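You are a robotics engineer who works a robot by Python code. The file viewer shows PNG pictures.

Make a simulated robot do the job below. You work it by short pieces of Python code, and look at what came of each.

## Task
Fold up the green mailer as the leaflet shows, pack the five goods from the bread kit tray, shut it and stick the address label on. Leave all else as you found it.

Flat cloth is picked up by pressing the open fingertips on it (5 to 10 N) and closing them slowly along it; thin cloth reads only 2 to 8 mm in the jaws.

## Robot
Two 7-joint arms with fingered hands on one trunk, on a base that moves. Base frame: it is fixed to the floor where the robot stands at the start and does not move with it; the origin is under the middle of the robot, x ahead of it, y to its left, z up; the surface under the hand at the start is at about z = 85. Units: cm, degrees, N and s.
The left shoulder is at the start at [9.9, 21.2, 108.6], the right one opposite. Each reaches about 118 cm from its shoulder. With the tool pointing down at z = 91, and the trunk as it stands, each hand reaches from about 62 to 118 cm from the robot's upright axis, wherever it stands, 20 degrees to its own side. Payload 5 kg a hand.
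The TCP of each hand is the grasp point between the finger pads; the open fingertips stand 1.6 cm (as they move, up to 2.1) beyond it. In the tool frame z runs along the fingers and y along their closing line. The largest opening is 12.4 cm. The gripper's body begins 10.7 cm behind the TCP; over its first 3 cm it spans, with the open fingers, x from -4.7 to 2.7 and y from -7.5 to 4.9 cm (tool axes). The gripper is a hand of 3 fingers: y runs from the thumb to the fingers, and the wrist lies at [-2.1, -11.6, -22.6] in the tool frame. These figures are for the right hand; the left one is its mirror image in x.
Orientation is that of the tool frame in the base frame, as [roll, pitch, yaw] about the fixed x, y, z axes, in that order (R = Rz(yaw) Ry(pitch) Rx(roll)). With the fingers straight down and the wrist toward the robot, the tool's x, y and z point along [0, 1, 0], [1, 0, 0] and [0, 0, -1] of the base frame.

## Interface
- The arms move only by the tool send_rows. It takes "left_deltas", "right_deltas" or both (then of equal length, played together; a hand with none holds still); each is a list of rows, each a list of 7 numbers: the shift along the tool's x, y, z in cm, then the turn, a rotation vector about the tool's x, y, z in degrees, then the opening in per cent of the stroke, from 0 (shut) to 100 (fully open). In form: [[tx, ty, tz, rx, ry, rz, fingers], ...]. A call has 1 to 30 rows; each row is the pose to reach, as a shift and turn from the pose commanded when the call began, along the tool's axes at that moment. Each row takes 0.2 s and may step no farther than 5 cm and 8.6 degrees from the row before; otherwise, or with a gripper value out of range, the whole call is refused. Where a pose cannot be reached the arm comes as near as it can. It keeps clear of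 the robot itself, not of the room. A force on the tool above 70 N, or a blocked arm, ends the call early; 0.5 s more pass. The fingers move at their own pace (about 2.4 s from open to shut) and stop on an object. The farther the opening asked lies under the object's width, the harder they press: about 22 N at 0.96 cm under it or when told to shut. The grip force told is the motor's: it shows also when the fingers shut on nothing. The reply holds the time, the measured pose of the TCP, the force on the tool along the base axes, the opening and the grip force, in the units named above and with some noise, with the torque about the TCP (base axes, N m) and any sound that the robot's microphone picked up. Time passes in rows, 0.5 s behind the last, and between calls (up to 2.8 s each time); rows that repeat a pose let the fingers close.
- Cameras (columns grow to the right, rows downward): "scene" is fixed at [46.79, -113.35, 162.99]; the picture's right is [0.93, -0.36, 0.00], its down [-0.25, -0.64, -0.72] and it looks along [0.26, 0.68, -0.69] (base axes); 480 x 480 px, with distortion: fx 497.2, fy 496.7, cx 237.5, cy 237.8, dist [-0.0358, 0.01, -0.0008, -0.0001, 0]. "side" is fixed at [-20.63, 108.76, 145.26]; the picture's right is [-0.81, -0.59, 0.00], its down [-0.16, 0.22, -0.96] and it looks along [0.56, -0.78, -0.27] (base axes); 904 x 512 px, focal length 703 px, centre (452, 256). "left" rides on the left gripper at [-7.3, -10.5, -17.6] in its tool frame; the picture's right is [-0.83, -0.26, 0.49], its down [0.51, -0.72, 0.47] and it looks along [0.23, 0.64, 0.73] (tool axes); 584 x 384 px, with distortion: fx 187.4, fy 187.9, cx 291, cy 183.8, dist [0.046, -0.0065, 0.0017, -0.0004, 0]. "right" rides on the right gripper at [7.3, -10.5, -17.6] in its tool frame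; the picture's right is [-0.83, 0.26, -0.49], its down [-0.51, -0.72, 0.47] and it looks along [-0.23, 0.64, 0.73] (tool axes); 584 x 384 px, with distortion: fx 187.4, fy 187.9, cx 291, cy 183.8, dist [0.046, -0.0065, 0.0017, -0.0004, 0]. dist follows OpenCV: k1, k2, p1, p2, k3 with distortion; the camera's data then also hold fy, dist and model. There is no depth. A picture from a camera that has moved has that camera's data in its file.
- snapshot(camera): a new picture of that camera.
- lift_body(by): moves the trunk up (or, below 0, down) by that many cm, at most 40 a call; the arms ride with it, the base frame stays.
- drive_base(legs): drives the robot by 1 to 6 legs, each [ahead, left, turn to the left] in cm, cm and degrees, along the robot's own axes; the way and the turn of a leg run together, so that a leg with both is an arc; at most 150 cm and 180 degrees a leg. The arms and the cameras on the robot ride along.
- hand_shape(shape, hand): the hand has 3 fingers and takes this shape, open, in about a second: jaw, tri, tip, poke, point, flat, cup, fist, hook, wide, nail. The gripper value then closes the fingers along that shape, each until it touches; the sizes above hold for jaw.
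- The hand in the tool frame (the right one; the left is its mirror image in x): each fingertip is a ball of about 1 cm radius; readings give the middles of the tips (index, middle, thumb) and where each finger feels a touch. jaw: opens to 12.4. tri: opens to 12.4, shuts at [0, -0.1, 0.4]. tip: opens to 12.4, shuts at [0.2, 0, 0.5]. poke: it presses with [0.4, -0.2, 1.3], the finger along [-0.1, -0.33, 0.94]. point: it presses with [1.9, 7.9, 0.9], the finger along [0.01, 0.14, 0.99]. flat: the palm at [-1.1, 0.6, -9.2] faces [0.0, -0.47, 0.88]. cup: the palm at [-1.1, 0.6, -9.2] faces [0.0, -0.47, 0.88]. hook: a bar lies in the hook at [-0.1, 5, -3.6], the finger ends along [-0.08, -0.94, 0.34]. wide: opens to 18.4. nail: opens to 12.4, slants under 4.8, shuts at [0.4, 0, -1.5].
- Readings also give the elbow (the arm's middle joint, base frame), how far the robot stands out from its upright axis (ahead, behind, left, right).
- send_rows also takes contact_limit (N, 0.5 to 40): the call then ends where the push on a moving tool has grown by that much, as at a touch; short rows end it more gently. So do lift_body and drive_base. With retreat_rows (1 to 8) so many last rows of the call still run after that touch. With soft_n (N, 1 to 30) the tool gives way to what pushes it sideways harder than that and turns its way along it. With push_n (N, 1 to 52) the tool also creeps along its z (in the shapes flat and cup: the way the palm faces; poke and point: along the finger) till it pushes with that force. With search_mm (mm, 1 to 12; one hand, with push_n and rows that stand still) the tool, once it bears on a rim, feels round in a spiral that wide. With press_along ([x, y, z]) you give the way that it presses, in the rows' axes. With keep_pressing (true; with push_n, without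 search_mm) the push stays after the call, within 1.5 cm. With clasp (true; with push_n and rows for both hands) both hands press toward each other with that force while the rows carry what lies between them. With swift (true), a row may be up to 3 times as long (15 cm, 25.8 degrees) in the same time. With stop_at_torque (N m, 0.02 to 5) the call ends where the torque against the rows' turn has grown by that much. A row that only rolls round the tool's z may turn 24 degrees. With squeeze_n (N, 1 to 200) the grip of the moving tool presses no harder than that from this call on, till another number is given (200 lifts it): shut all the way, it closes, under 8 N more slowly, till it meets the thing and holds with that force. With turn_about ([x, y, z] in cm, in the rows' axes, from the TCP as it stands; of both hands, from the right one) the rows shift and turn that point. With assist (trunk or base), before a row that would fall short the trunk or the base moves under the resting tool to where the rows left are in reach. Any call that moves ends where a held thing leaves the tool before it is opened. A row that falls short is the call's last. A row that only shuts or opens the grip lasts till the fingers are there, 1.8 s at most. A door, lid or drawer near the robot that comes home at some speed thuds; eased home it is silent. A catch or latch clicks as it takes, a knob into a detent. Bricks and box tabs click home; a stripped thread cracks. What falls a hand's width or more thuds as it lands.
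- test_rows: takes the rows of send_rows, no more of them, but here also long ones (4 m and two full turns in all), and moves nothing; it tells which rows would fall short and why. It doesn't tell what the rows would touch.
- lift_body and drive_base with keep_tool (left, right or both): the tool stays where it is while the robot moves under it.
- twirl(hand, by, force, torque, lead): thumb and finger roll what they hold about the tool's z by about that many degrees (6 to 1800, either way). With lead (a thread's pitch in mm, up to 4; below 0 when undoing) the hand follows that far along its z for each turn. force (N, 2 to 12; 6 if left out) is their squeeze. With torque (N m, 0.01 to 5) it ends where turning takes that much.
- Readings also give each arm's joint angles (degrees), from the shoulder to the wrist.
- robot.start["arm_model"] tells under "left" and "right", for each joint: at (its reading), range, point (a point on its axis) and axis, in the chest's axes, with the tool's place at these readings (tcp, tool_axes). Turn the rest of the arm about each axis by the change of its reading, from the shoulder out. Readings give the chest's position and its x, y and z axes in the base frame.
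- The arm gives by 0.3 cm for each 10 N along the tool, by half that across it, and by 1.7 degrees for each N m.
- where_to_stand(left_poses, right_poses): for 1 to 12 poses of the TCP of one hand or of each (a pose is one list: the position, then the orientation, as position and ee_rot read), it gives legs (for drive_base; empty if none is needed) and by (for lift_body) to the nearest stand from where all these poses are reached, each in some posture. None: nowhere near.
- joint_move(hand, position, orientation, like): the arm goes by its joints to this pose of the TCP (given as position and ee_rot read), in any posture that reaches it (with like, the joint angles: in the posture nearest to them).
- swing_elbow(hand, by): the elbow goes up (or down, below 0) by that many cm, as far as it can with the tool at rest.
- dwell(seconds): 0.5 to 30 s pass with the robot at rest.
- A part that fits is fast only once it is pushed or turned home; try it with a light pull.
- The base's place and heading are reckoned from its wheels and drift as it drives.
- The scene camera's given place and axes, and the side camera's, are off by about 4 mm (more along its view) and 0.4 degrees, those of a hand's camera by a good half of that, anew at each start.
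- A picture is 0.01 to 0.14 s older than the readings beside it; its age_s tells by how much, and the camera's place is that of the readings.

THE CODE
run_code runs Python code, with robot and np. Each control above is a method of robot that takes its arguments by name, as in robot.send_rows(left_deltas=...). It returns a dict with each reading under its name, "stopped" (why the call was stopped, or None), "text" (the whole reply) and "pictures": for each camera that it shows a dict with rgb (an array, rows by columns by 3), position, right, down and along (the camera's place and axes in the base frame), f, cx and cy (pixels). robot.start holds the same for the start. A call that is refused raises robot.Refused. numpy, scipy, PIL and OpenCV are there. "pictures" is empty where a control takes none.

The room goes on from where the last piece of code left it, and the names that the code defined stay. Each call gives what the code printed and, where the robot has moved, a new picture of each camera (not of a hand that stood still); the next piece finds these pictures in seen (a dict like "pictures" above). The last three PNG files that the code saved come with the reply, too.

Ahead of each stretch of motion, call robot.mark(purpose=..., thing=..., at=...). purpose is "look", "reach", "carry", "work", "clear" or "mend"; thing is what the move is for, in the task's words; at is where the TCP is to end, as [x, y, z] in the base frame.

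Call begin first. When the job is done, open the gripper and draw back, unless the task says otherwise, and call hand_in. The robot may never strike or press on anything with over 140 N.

Request:
begin()

```text
The code runs in /workdir/runs/start0.
clock: 0.0
left_position: [82.78, -0.49, 108.7]
left_ee_rot: [-180.0, -0.1, 90.0]
left_wrist_force: [0.1, -0.3, 0.5]
left_torque: [-0.03, 0.03, -0.01]
left_width: 12.36
left_gripper_force: 0.1
left_shape: jaw
left_fingertips: [[-0.87, 7.1, 0.37], [1.63, 7.23, 0.5], [0.01, -7.22, 0.22]]
left_joint angles: [112.1, 12.5, -39.8, 93.9, 36.0, -115.2, 44.9]
left_elbow: [56.15, 29.23, 99.79]
right_position: [62.12, -59.95, 110.02]
right_ee_rot: [180.0, 0.0, 90.0]
right_wrist_force: [0.6, 0.1, -0.2]
right_torque: [0.01, 0.01, 0.01]
right_width: 12.36
right_gripper_force: 0.1
right_shape: jaw
right_fingertips: [[0.95, 7.02, 0.49], [-1.63, 7.22, 0.49], [0.01, -7.14, 0.17]]
right_joint angles: [36.5, 89.2, 30.6, 104.1, 87.9, -84.3, 13.8]
right_elbow: [13.04, -68.89, 109.91]
trunk travel left (down, up): [-27.5, 28.8]
robot x, y, heading: [0.06, -0.46, 0.2]
stands out: [92.3, 29.7, 38.0, 76.0]
chest position: [8.25, -0.1, 109.86]
chest axes: [[0.8074, 0.0, -0.59], [0.0, 1.0, 0.0], [0.59, 0.0, 0.8074]]
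at 0 s; pictures: scene, right, left, side
```

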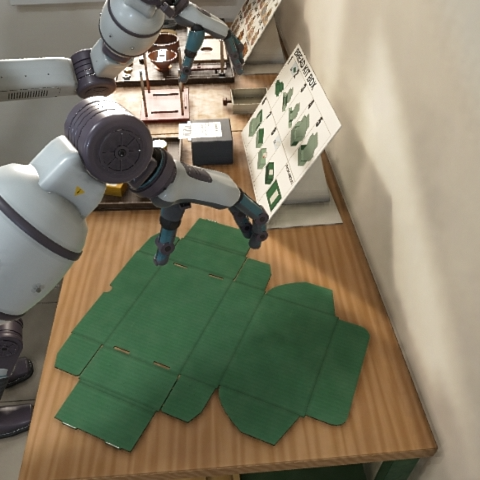

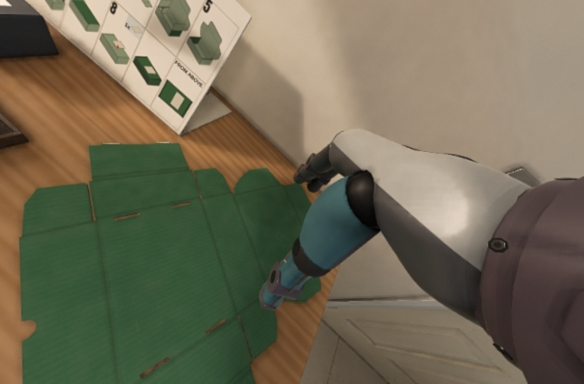

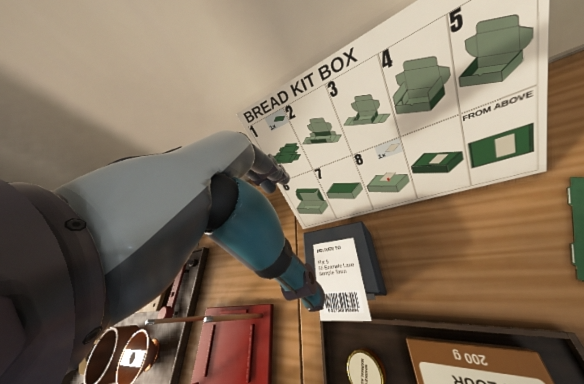

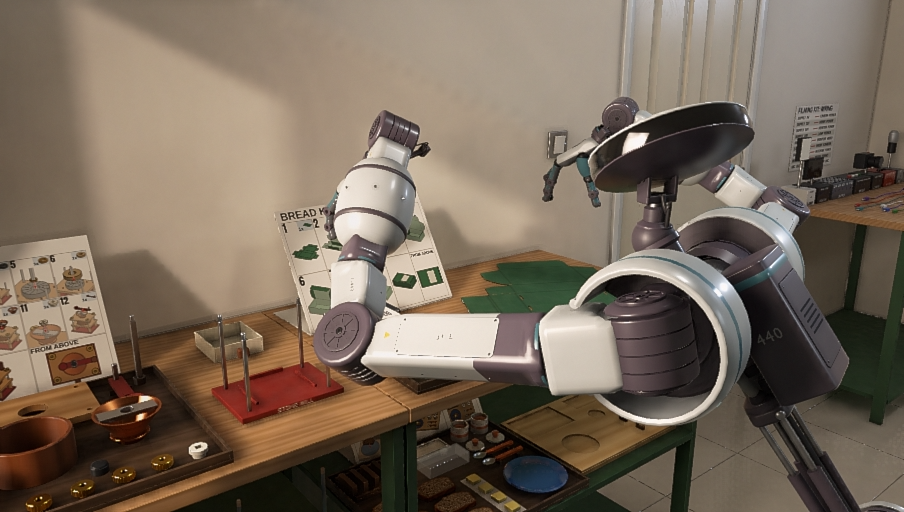

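```python
import numpy as np, cv2
from PIL import Image
S=robot.start
print(S.keys())
for k,v in S['pictures'].items():
    print(k,{a:(b if a!='rgb' else b.shape) for a,b in v.items()})
print(S['arm_model'])
def up(img,box,s,name):
    x0,y0,x1,y1=box
    im=cv2.resize(img[y0:y1,x0:x1],None,fx=s,fy=s,interpolation=cv2.INTER_CUBIC)
    Image.fromarray(im).save(name)
up(S['pictures']['left']['rgb'],(230,0,560,240),4,'a.png')
up(S['pictures']['scene']['rgb'],(0,0,480,480),2.5,'b.png')
up(S['pictures']['right']['rgb'],(0,0,400,384),3,'c.png')
```

```text
dict_keys(['stopped', 'text', 'clock', 'left_position', 'left_ee_rot', 'left_wrist_force', 'left_torque', 'left_width', 'left_gripper_force', 'left_shape', 'left_fingertips', 'left_joint angles', 'left_elbow', 'right_position', 'right_ee_rot', 'right_wrist_force', 'right_torque', 'right_width', 'right_gripper_force', 'right_shape', 'right_fingertips', 'right_joint angles', 'right_elbow', 'trunk travel left (down, up)', 'robot x, y, heading', 'stands out', 'chest position', 'chest axes', 'pictures', 'arm_model'])
scene {'position': array([  46.79, -113.35,  162.99]), 'right': array([ 0.9338, -0.3577,  0.    ]), 'down': array([-0.2464, -0.6433, -0.7248]), 'along': array([ 0.2593,  0.6769, -0.6889]), 'f': 497.2, 'cx': 237.5, 'cy': 237.8, 'fy': 496.7, 'dist': array([-0.0358,  0.01  , -0.0008, -0.0001,  0.    ]), 'model': 'radial', 'age_s': 0.077, 'rgb': (480, 480, 3)}
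right {'position': array([ 51.54, -52.79, 127.37]), 'right': array([ 0.2619, -0.8303,  0.4919]), 'down': array([-0.7224, -0.5067, -0.4705]), 'along': array([ 0.6399, -0.2322, -0.7325]), 'f': 187.4, 'cx': 291.0, 'cy': 183.8, 'fy': 187.9, 'dist': array([ 0.046 , -0.0065,  0.0017, -0.0004,  0.    ]), 'model': 'radial', 'age_s': 0.047, 'rgb': (384, 584, 3)}
left {'position': array([ 72.11,  -7.74, 126.23]), 'right': array([-0.2616, -0.8303, -0.492 ]), 'down': array([-0.7226,  0.5065, -0.4705]), 'along': array([ 0.6399,  0.2324, -0.7325]), 'f': 187.4, 'cx': 291.0, 'cy': 183.8, 'fy': 187.9, 'dist': array([ 0.046 , -0.0065,  0.0017, -0.0004,  0.    ]), 'model': 'radial', 'age_s': 0.031, 'rgb': (384, 584, 3)}
side {'position': array([-20.63, 108.76, 145.26]), 'right': array([-0.8106, -0.5856,  0.    ]), 'down': array([-0.1573,  0.2177, -0.9633]), 'along': array([ 0.5641, -0.7808, -0.2686]), 'f': 703.4, 'cx': 452.0, 'cy': 256.0, 'age_s': 0.054, 'rgb': (512, 904, 3)}
{'left': {'at': [112.1, 12.5, -39.83, 93.91, 36.0, -115.17, 44.93], 'range': [[-66.0, 170.0], [-23.0, 147.0], [-147.0, 147.0], [2.0, 144.0], [-164.0, 164.0], [-115.0, 115.0], [-172.0, 172.0]], 'point': [[2.0, 12.79, 0.0], [2.0, 21.17, 0.0], [14.98, 24.28, 5.27], [44.7, 29.28, 20.31], [44.77, 20.88, 32.23], [38.11, 1.7, 54.35], [43.37, 1.7, 52.76]], 'axis': [[0.0, -1.0, 0.0], [-0.3762, 0.0, 0.9266], [-0.9046, -0.2165, -0.3672], [0.395, -0.7497, -0.5309], [0.2217, 0.6386, -0.7369], [-0.2045, -0.7084, -0.6755], [-0.9572, 0.0004, 0.2894]], 'slides': [False, False, False, False, False, False, False], 'tcp': [60.77, -0.44, 42.99], 'tool_axes': [[0.0002, 1.0, -0.0007], [0.8072, 0.0002, 0.5903], [0.5903, -0.0007, -0.8072]]}, 'right': {'at': [36.52, 89.24, 30.61, 104.14, 87.9, -84.28, 13.83], 'range': [[-66.0, 170.0], [-23.0,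 147.0], [-147.0, 147.0], [2.0, 144.0], [-164.0, 164.0], [-115.0, 115.0], [-172.0, 172.0]], 'point': [[2.0, -12.8, 0.0], [2.0, -21.17, 0.0], [2.11, -35.52, -0.15], [3.77, -69.03, 2.8], [9.44, -69.16, 16.23], [20.7, -62.02, 43.14], [25.97, -62.02, 41.55]], 'axis': [[0.0, -1.0, 0.0], [-0.8037, 0.0, -0.5951], [0.0079, -0.9999, -0.0106], [-0.9213, -0.0114, 0.3886], [0.375, 0.2378, 0.896], [0.0689, -0.971, 0.2289], [0.9572, -0.0003, -0.2893]], 'slides': [False, False, False, False, False, False, False], 'tcp': [43.36, -59.89, 31.77], 'tool_axes': [[0.0003, 1.0, -0.0001], [0.8071, -0.0002, 0.5904], [0.5904, -0.0002, -0.8071]]}}
at 0 s; pictures: a.png, b.png, c.png
```

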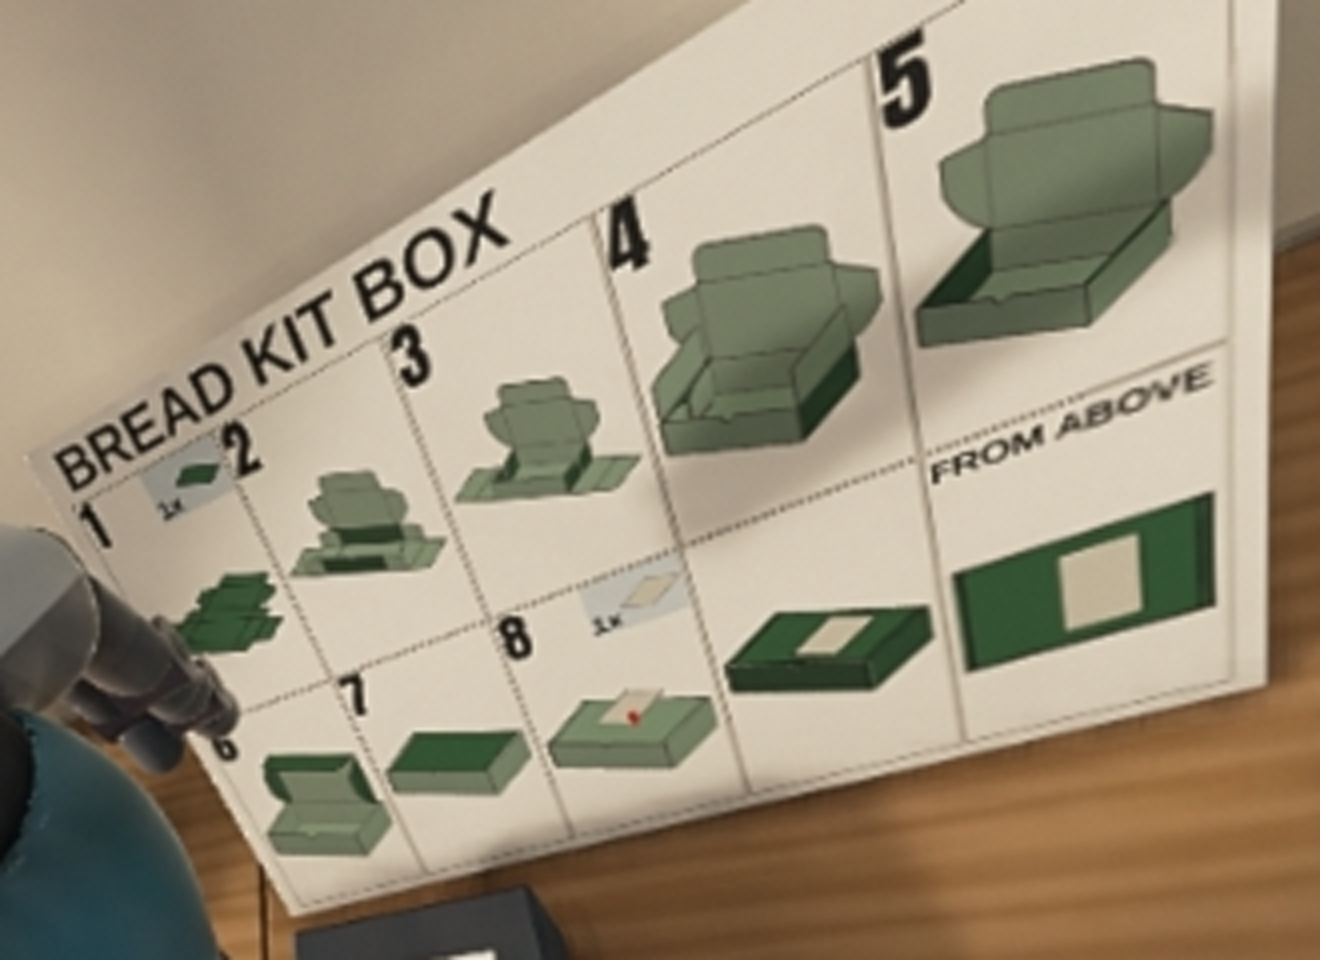

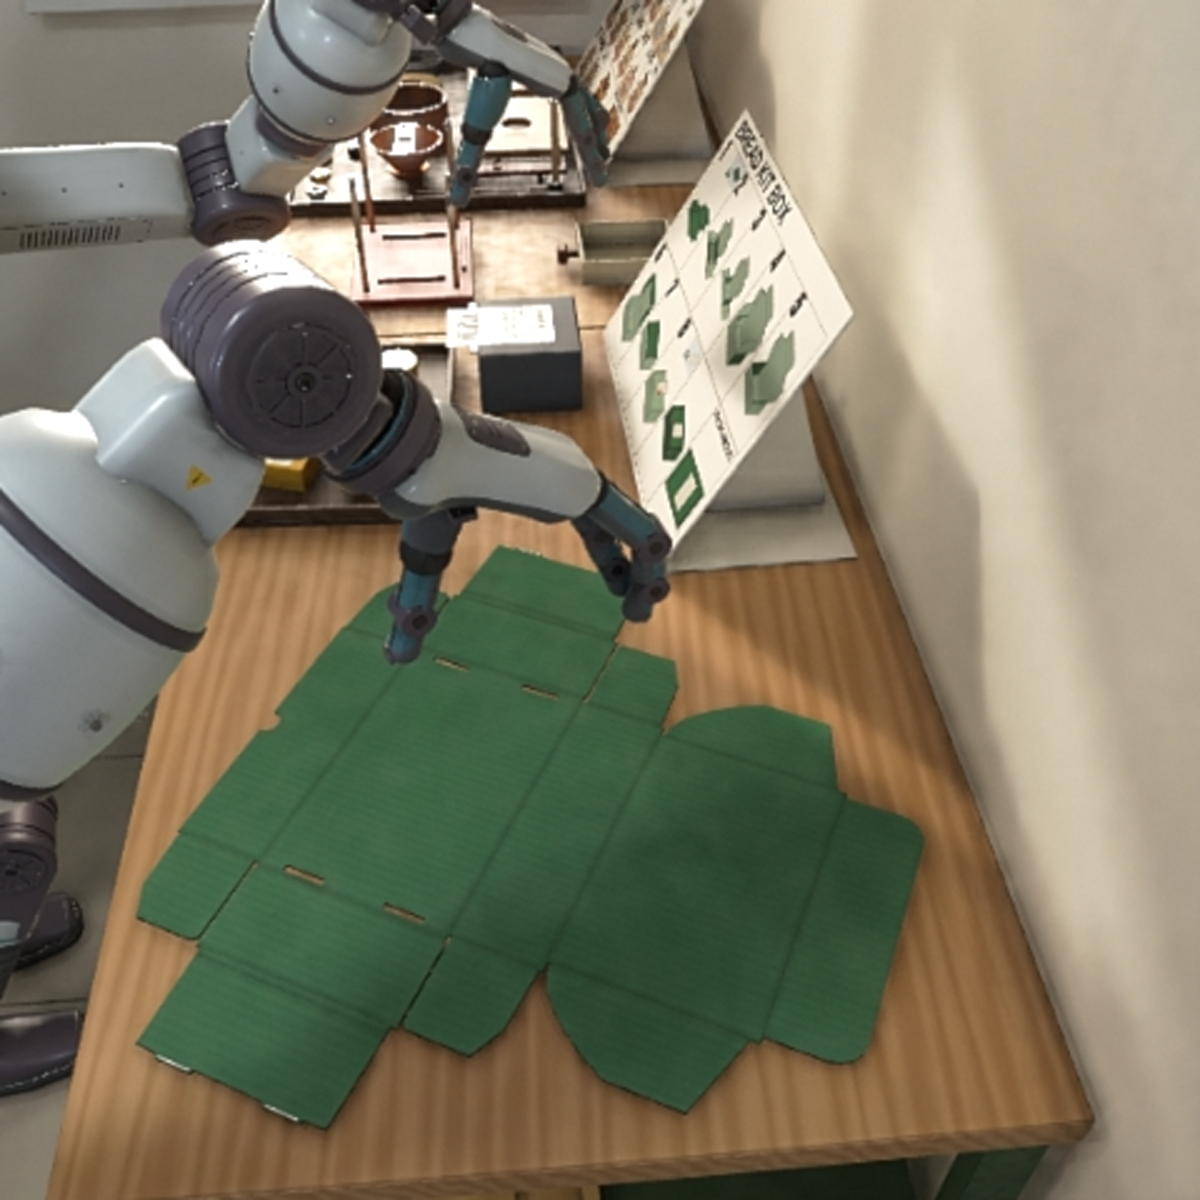

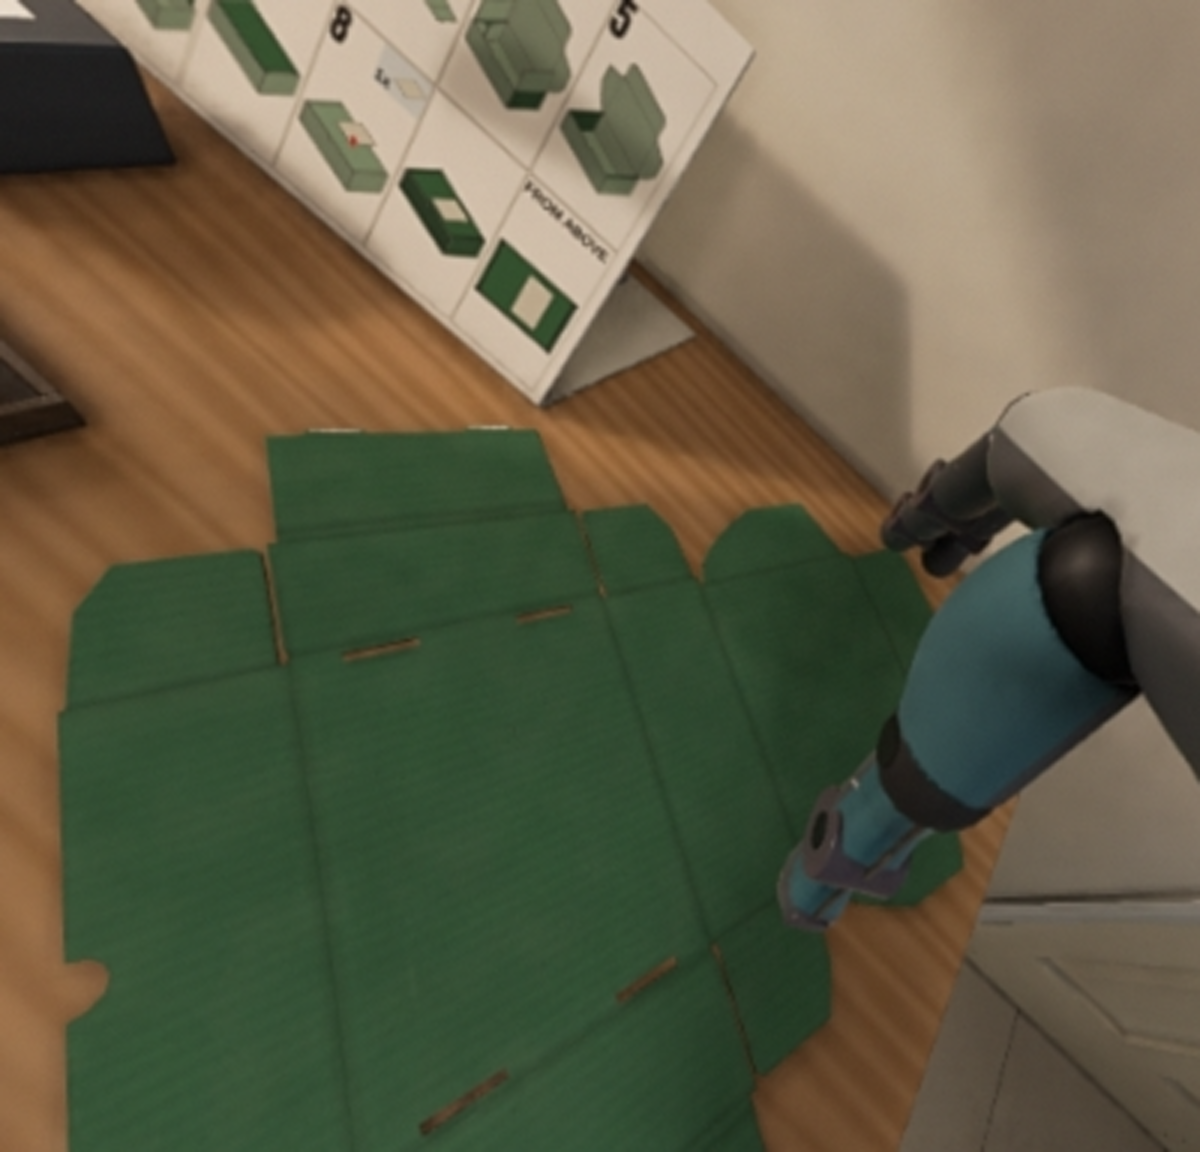

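```python
import time
from scipy.spatial.transform import Rotation as Rot
def snap(cam,n=1):
    acc=None
    for i in range(n):
        r=robot.snapshot(camera=cam)
        p=r['pictures'][cam]
        acc=p['rgb'].astype(np.float32) if acc is None else acc+p['rgb']
    p=dict(p); p['rgb']=np.clip(acc/n+0.5,0,255).astype(np.uint8)
    return p
def proj(p,P):
    P=np.asarray(P,float); d=P-p['position']
    z=d@p['along']; x=d@p['right']/z; y=d@p['down']/z
    if 'dist' in p:
        k1,k2,p1,p2,k3=p['dist']; r2=x*x+y*y
        f=1+k1*r2+k2*r2*r2+k3*r2**3
        x,y=x*f+2*p1*x*y+p2*(r2+2*x*x), y*f+p1*(r2+2*y*y)+2*p2*x*y
        bad=(r2>4.5)|(z<=0)
    else: bad=z<=0
    u=p['f']*x+p['cx']; v=p.get('fy',p['f'])*y+p['cy']
    u=np.where(bad,-1e4,u); v=np.where(bad,-1e4,v)
    return np.stack([u,v],-1)
def ray(p,uv):
    K=np.array([[p['f'],0,p['cx']],[0,p.get('fy',p['f']),p['cy']],[0,0,1]])
    pts=cv2.undistortPointsIter(np.array(uv,float).reshape(-1,1,2),K,np.array(p.get('dist',np.zeros(5)),float),None,None,(3,50,1e-9)).reshape(-1,2)
    d=pts[:,:1]*p['right']+pts[:,1:]*p['down']+p['along']
    return d/np.linalg.norm(d,axis=1,keepdims=True)
def onz(p,uv,z):
    d=ray(p,uv); t=(z-p['position'][2])/d[:,2]
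    return p['position']+d*t[:,None]
def tri(obs):
    A=np.zeros((3,3));b=np.zeros(3)
    for p,uv in obs:
        d=ray(p,uv)[0];M=np.eye(3)-np.outer(d,d);A+=M;b+=M@p['position']
    X=np.linalg.solve(A,b)
    return X,[np.round(proj(p,X)-uv,1) for p,uv in obs]
def ortho(p,z,xr,yr,s=15,name=None,grid=5,gain=1.0):
    # image: up=+x, left=+y
    xs=np.arange(xr[1],xr[0],-1/s); ys=np.arange(yr[1],yr[0],-1/s)
    X,Y=np.meshgrid(xs,ys,indexing='ij')
    uv=proj(p,np.stack([X,Y,np.full_like(X,z)],-1)).astype(np.float32)
    im=cv2.remap(p['rgb'],uv[...,0],uv[...,1],cv2.INTER_CUBIC)
    im=np.clip(im.astype(np.float32)*gain,0,255).astype(np.uint8)
    if grid:
        o=im.copy()
        for x in range(int(np.ceil(xr[0]/grid))*grid,int(xr[1])+1,grid):
            r=int(round((xr[1]-x)*s)); cv2.line(o,(0,r),(im.shape[1],r),(255,255,255),1); cv2.putText(im,str(x),(2,r-2),0,0.45,(255,255,0),1); cv2.putText(o,str(x),(2,r-2),0,0.45,(255,255,0),1)
        for y in range(int(np.ceil(yr[0]/grid))*grid,int(yr[1])+1,grid):
            c=int(round((yr[1]-y)*s)); cv2.line(o,(c,0),(c,im.shape[0]),(255,255,255),1); cv2.putText(im,str(y),(c+2,12),0,0.45,(255,255,0),1); cv2.putText(o,str(y),(c+2,12),0,0.45,(255,255,0),1)
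        im=cv2.addWeighted(im,0.75,o,0.25,0)
    if name: Image.fromarray(im).save(name)
    return im
P0={c:snap(c,8) for c in ['scene','left','right','side']}
print(robot.snapshot(camera='scene')['text'])
ortho(P0['scene'],85.2,(35,110),(-90,-10),15,'a.png',gain=1.3)
ortho(P0['right'],85.2,(35,110),(-90,-10),15,'b.png',gain=1.5)
ortho(P0['left'],85.2,(35,110),(-45,35),15,'c.png',gain=1.5)
```

```text
taken
at 0 s; pictures: a.png, b.png, c.png
```

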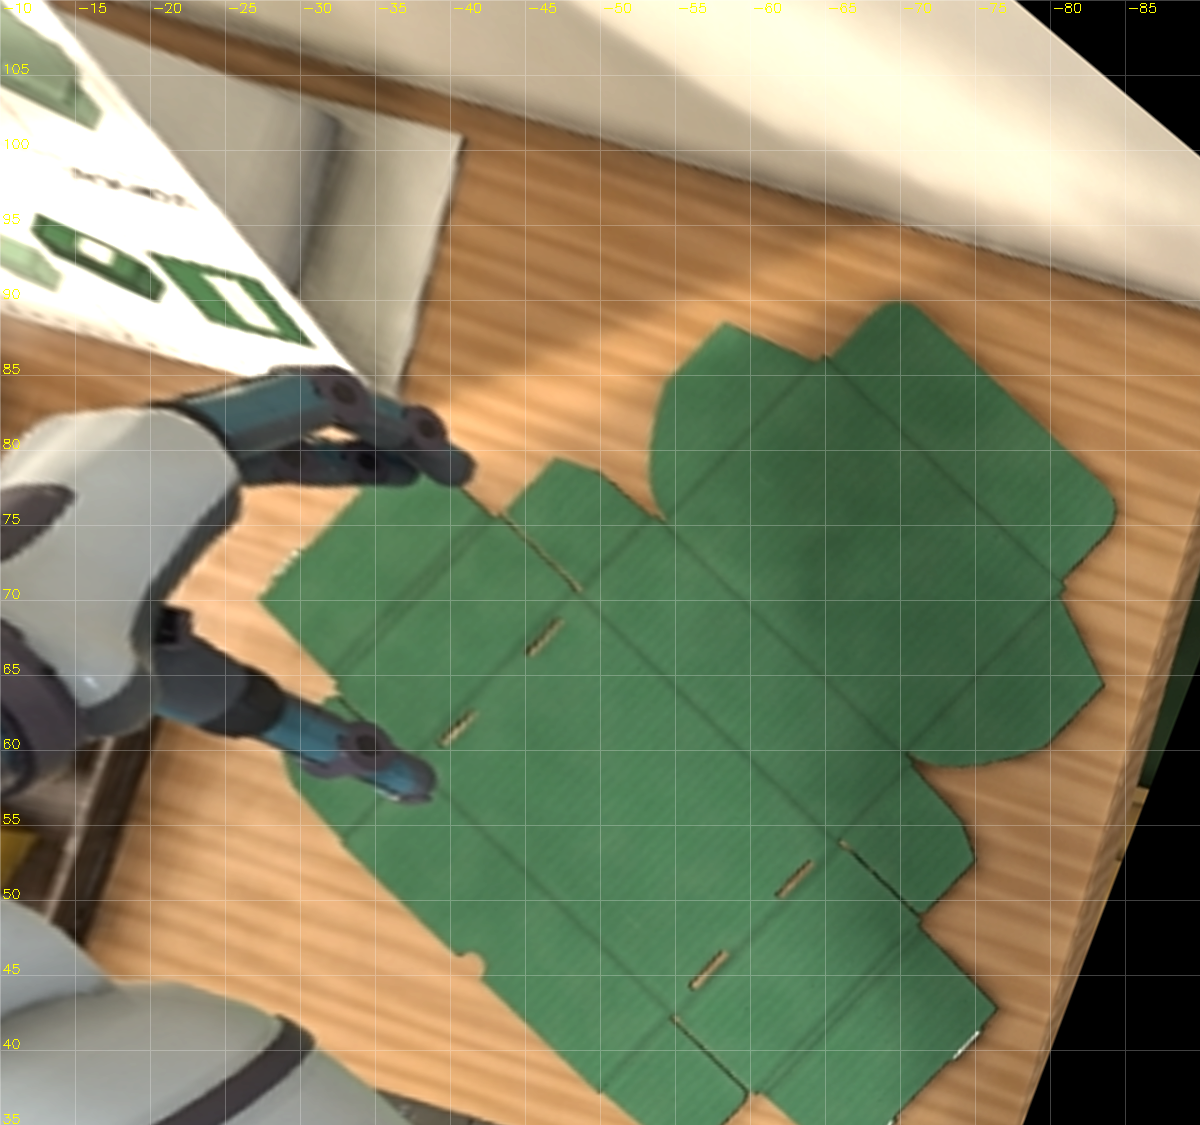

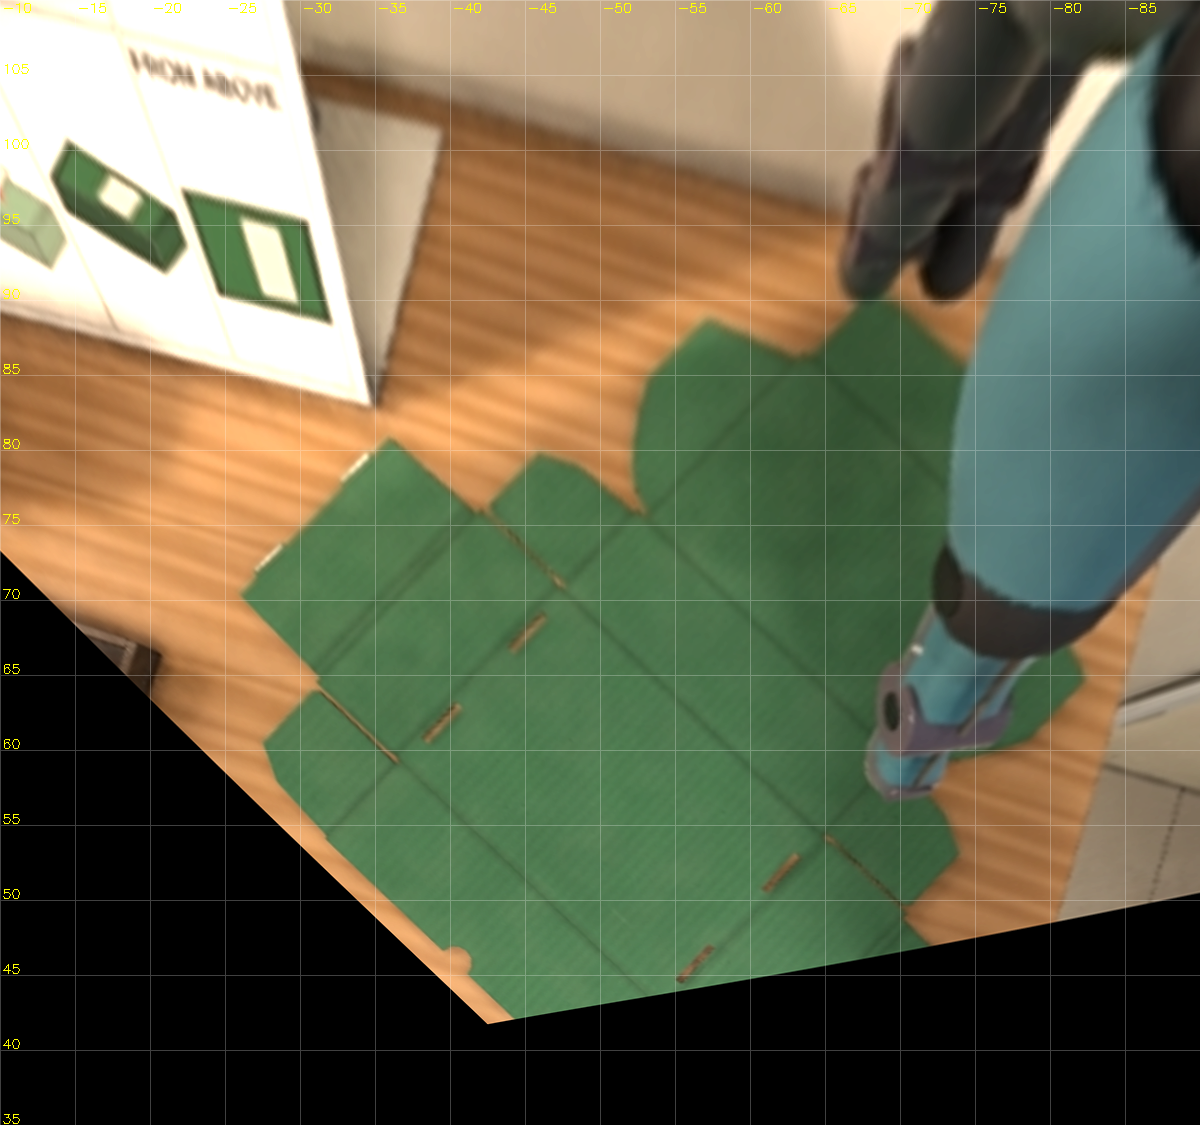

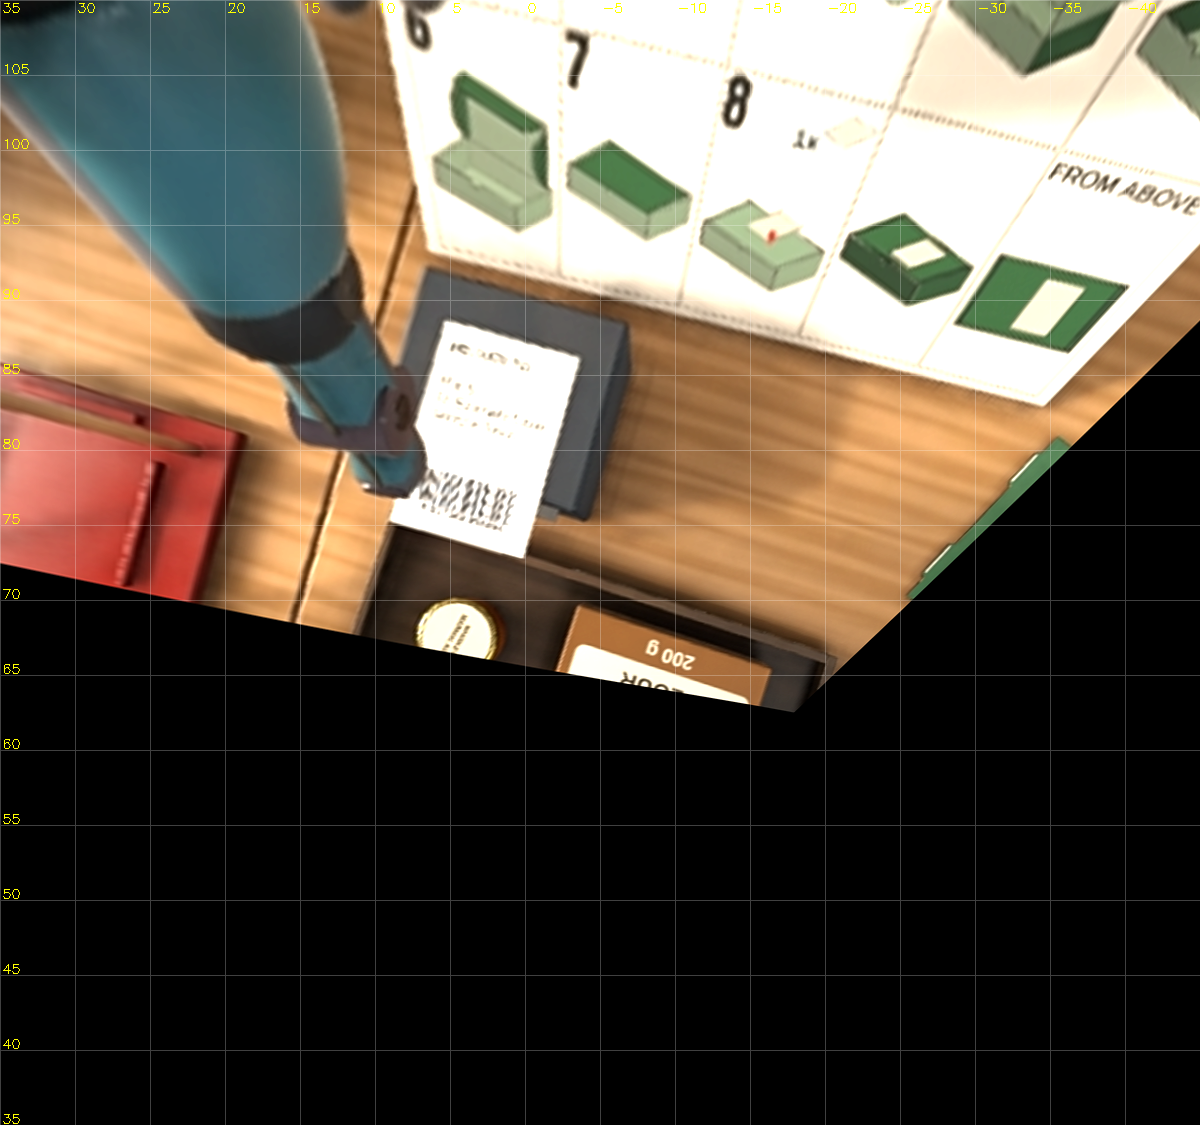

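```python
PL=snap('left',24)
# leaflet corners in left image (undistorted homography)
def undist(p,uv):
    d=ray(p,uv); return np.stack([d@p['right']/(d@p['along']),d@p['down']/(d@p['along'])],-1)
bl=onz(PL,[(230+291/4,914/4)],85.2)[0]; br=onz(PL,[(230+1268/4,685/4)],85.2)[0]
print(bl,br)
tl,e=tri([(PL,np.array([230+22/4,455/4])),(P0['scene'],np.array([746/2.5,108/2.5]))]); print(tl,e)
ex=(br-bl);W=np.linalg.norm(ex);ex/=W; ey=tl-bl; ey-=ex*(ey@ex);H=np.linalg.norm(ey);ey/=H
print(W,H)
def plane(p,o,ex,ey,ur,vr,s,name=None,gain=1):
    U,V=np.meshgrid(np.arange(ur[0],ur[1],1/s),np.arange(vr[1],vr[0],-1/s))
    uv=proj(p,o+U[...,None]*ex+V[...,None]*ey).astype(np.float32)
    im=cv2.remap(p['rgb'],uv[...,0],uv[...,1],cv2.INTER_CUBIC)
    im=np.clip(im.astype(np.float32)*gain,0,255).astype(np.uint8)
    if name: Image.fromarray(im).save(name)
    return im
plane(PL,bl,ex,ey,(-1,W+1),(-1,H+1),36,'a.png',1.15)
up(P0['side']['rgb'],(260,190,520,420),4.5,'b.png')
up(P0['scene']['rgb'],(80,80,280,240),6,'c.png')
```

```text
[93.32613089  6.35608023 85.2       ] [ 82.8295227  -34.55420873  85.2       ]
[108.70772793   2.93705496 110.42649113] [array([1.7, 1.3]), array([ 0.3, -1.5])]
42.23541791178376 29.738830165837218
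at 0 s; pictures: a.png, b.png, c.png
```

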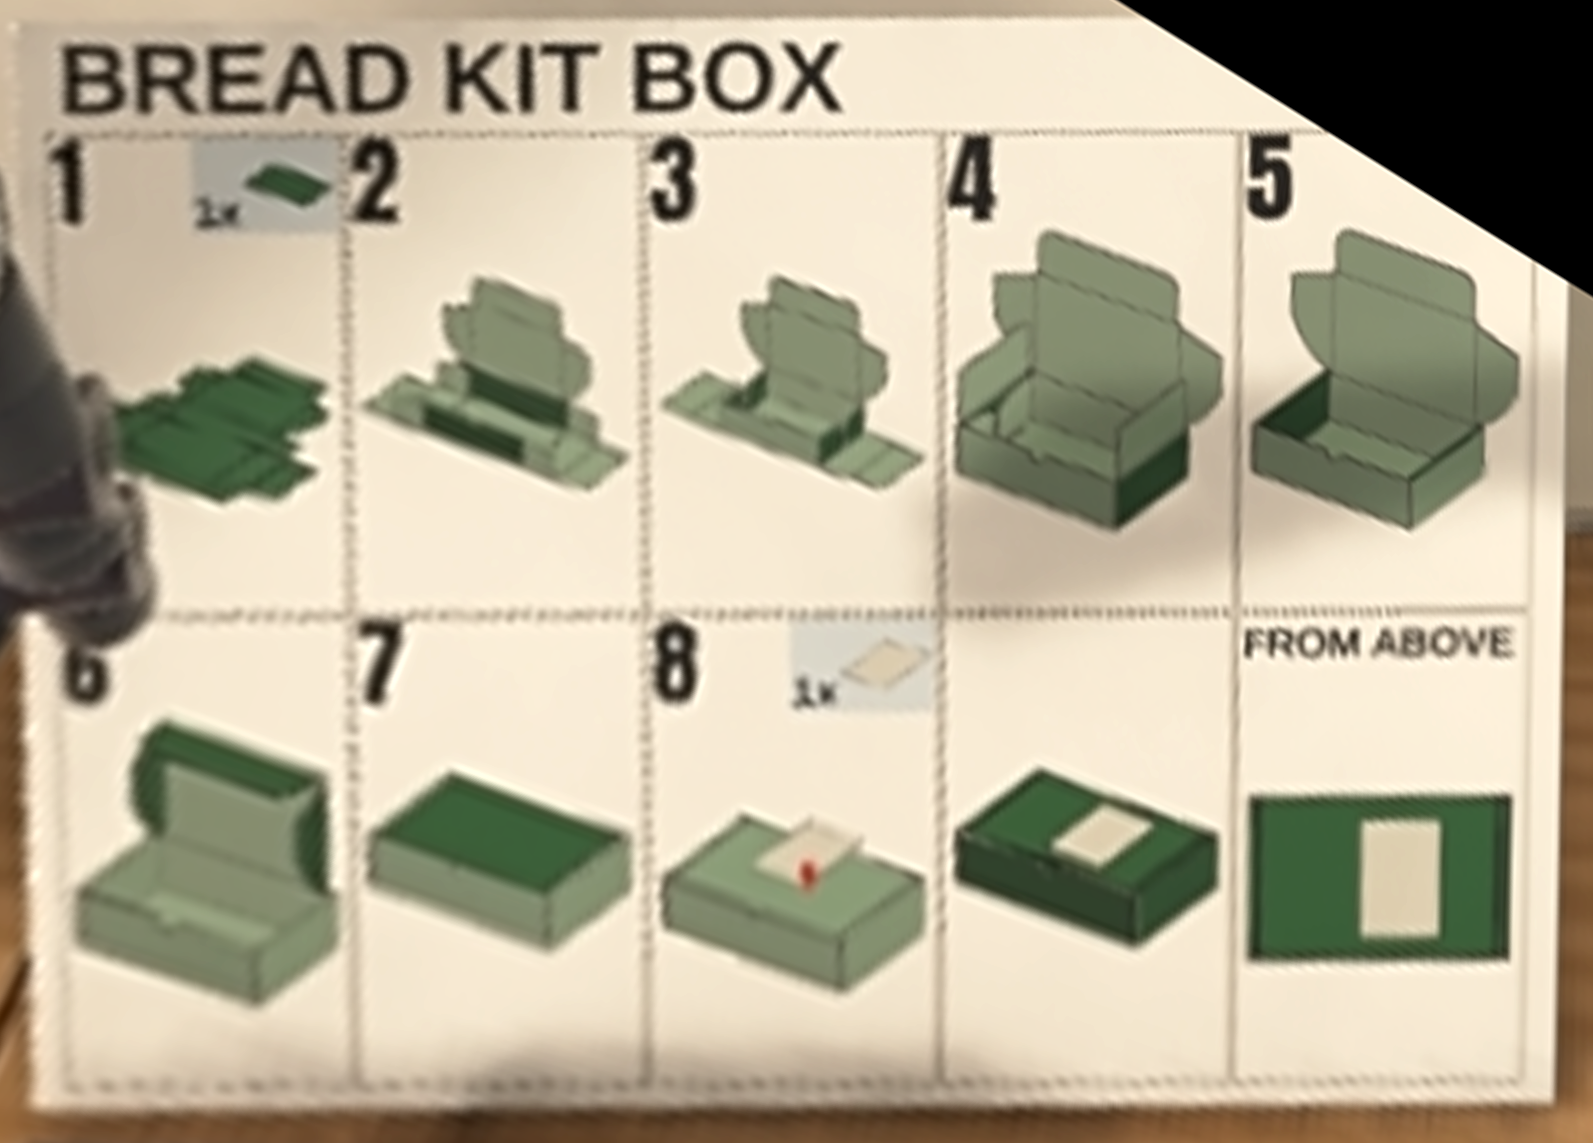

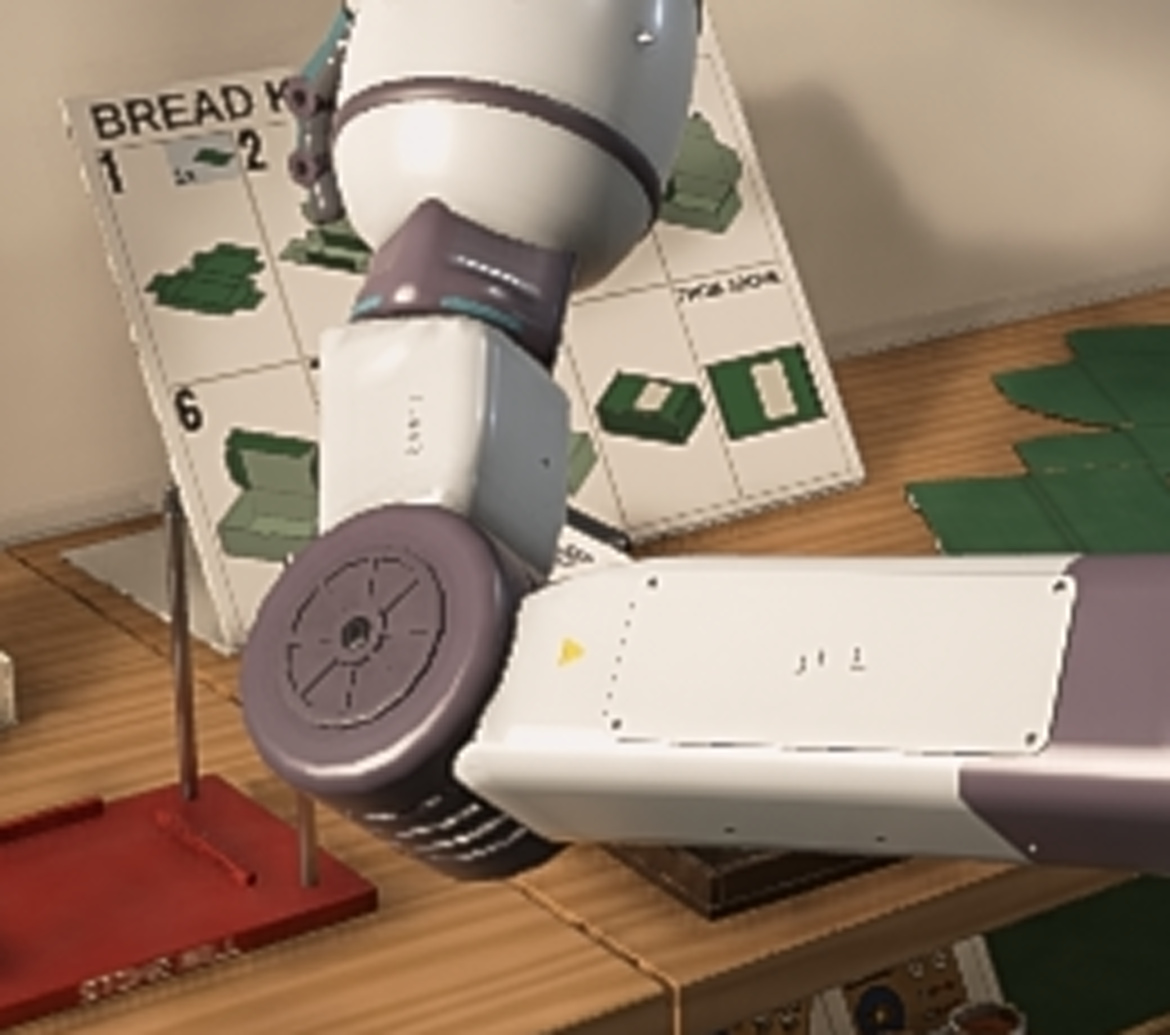

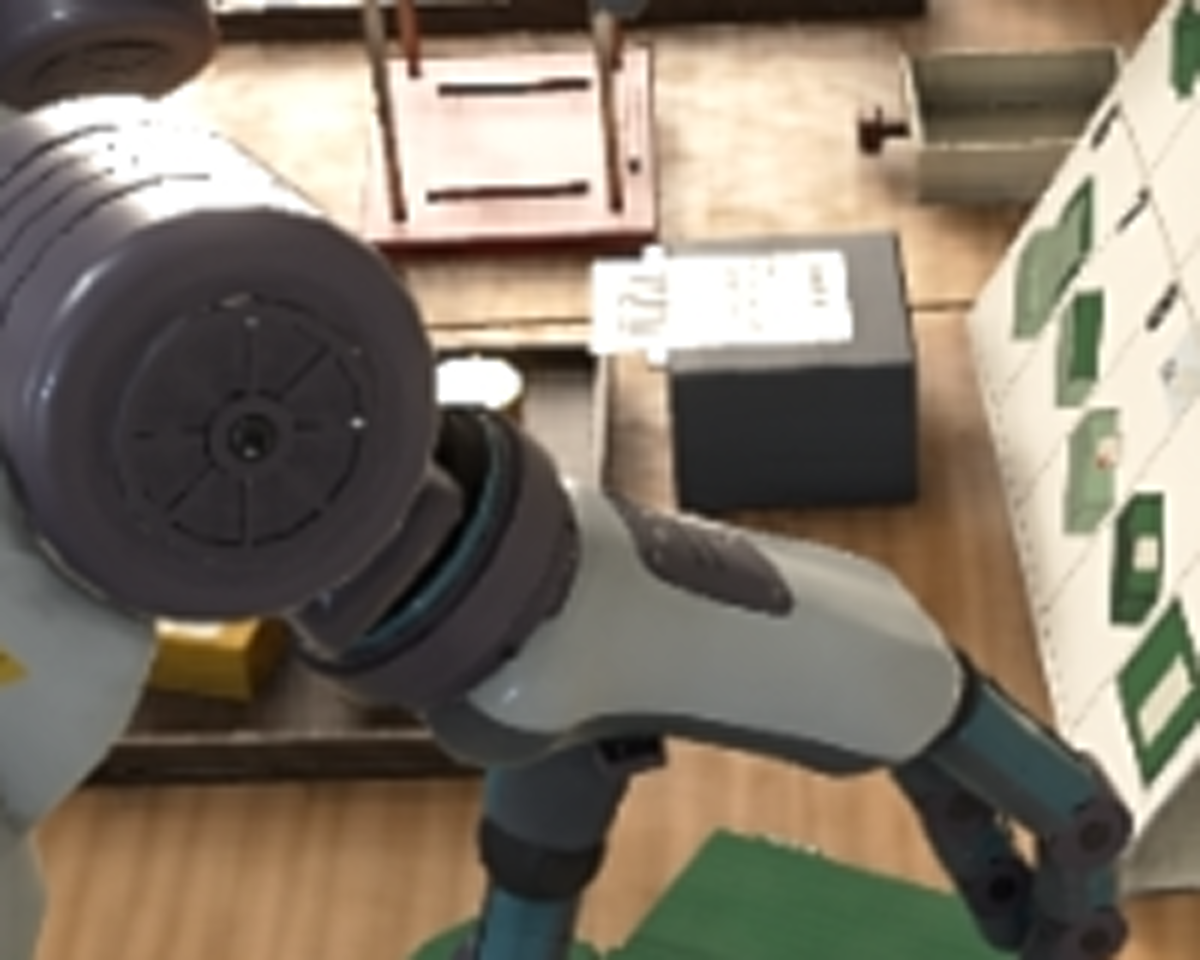

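```python
def frame(o,ang):
    a=np.radians(ang); return dict(o=np.array(o,float),R=np.array([[np.cos(a),-np.sin(a),0],[np.sin(a),np.cos(a),0],[0,0,1]]),ang=ang)
def orthoF(p,F,z,ar,br,s=15,name=None,grid=5,gain=1.0):
    q=dict(p)
    q['position']=F['R'].T@(p['position']-F['o'])
    for k in ['right','down','along']: q[k]=F['R'].T@p[k]
    return ortho(q,z,ar,br,s,name,grid,gain)
FB=frame([56.35,-51.8,85],-44)
PS=snap('scene',30); PR=snap('right',20)
orthoF(PS,FB,0.2,(-22,42),(-32,32),20,'a.png',gain=1.5)
orthoF(PR,FB,0.2,(-22,42),(-32,32),20,'b.png',gain=1.8)
ortho(PS,85.0,(10,120),(-100,30),9,'c.png',grid=10,gain=1.2)
```

```text
at 0 s; pictures: a.png, b.png, c.png
```

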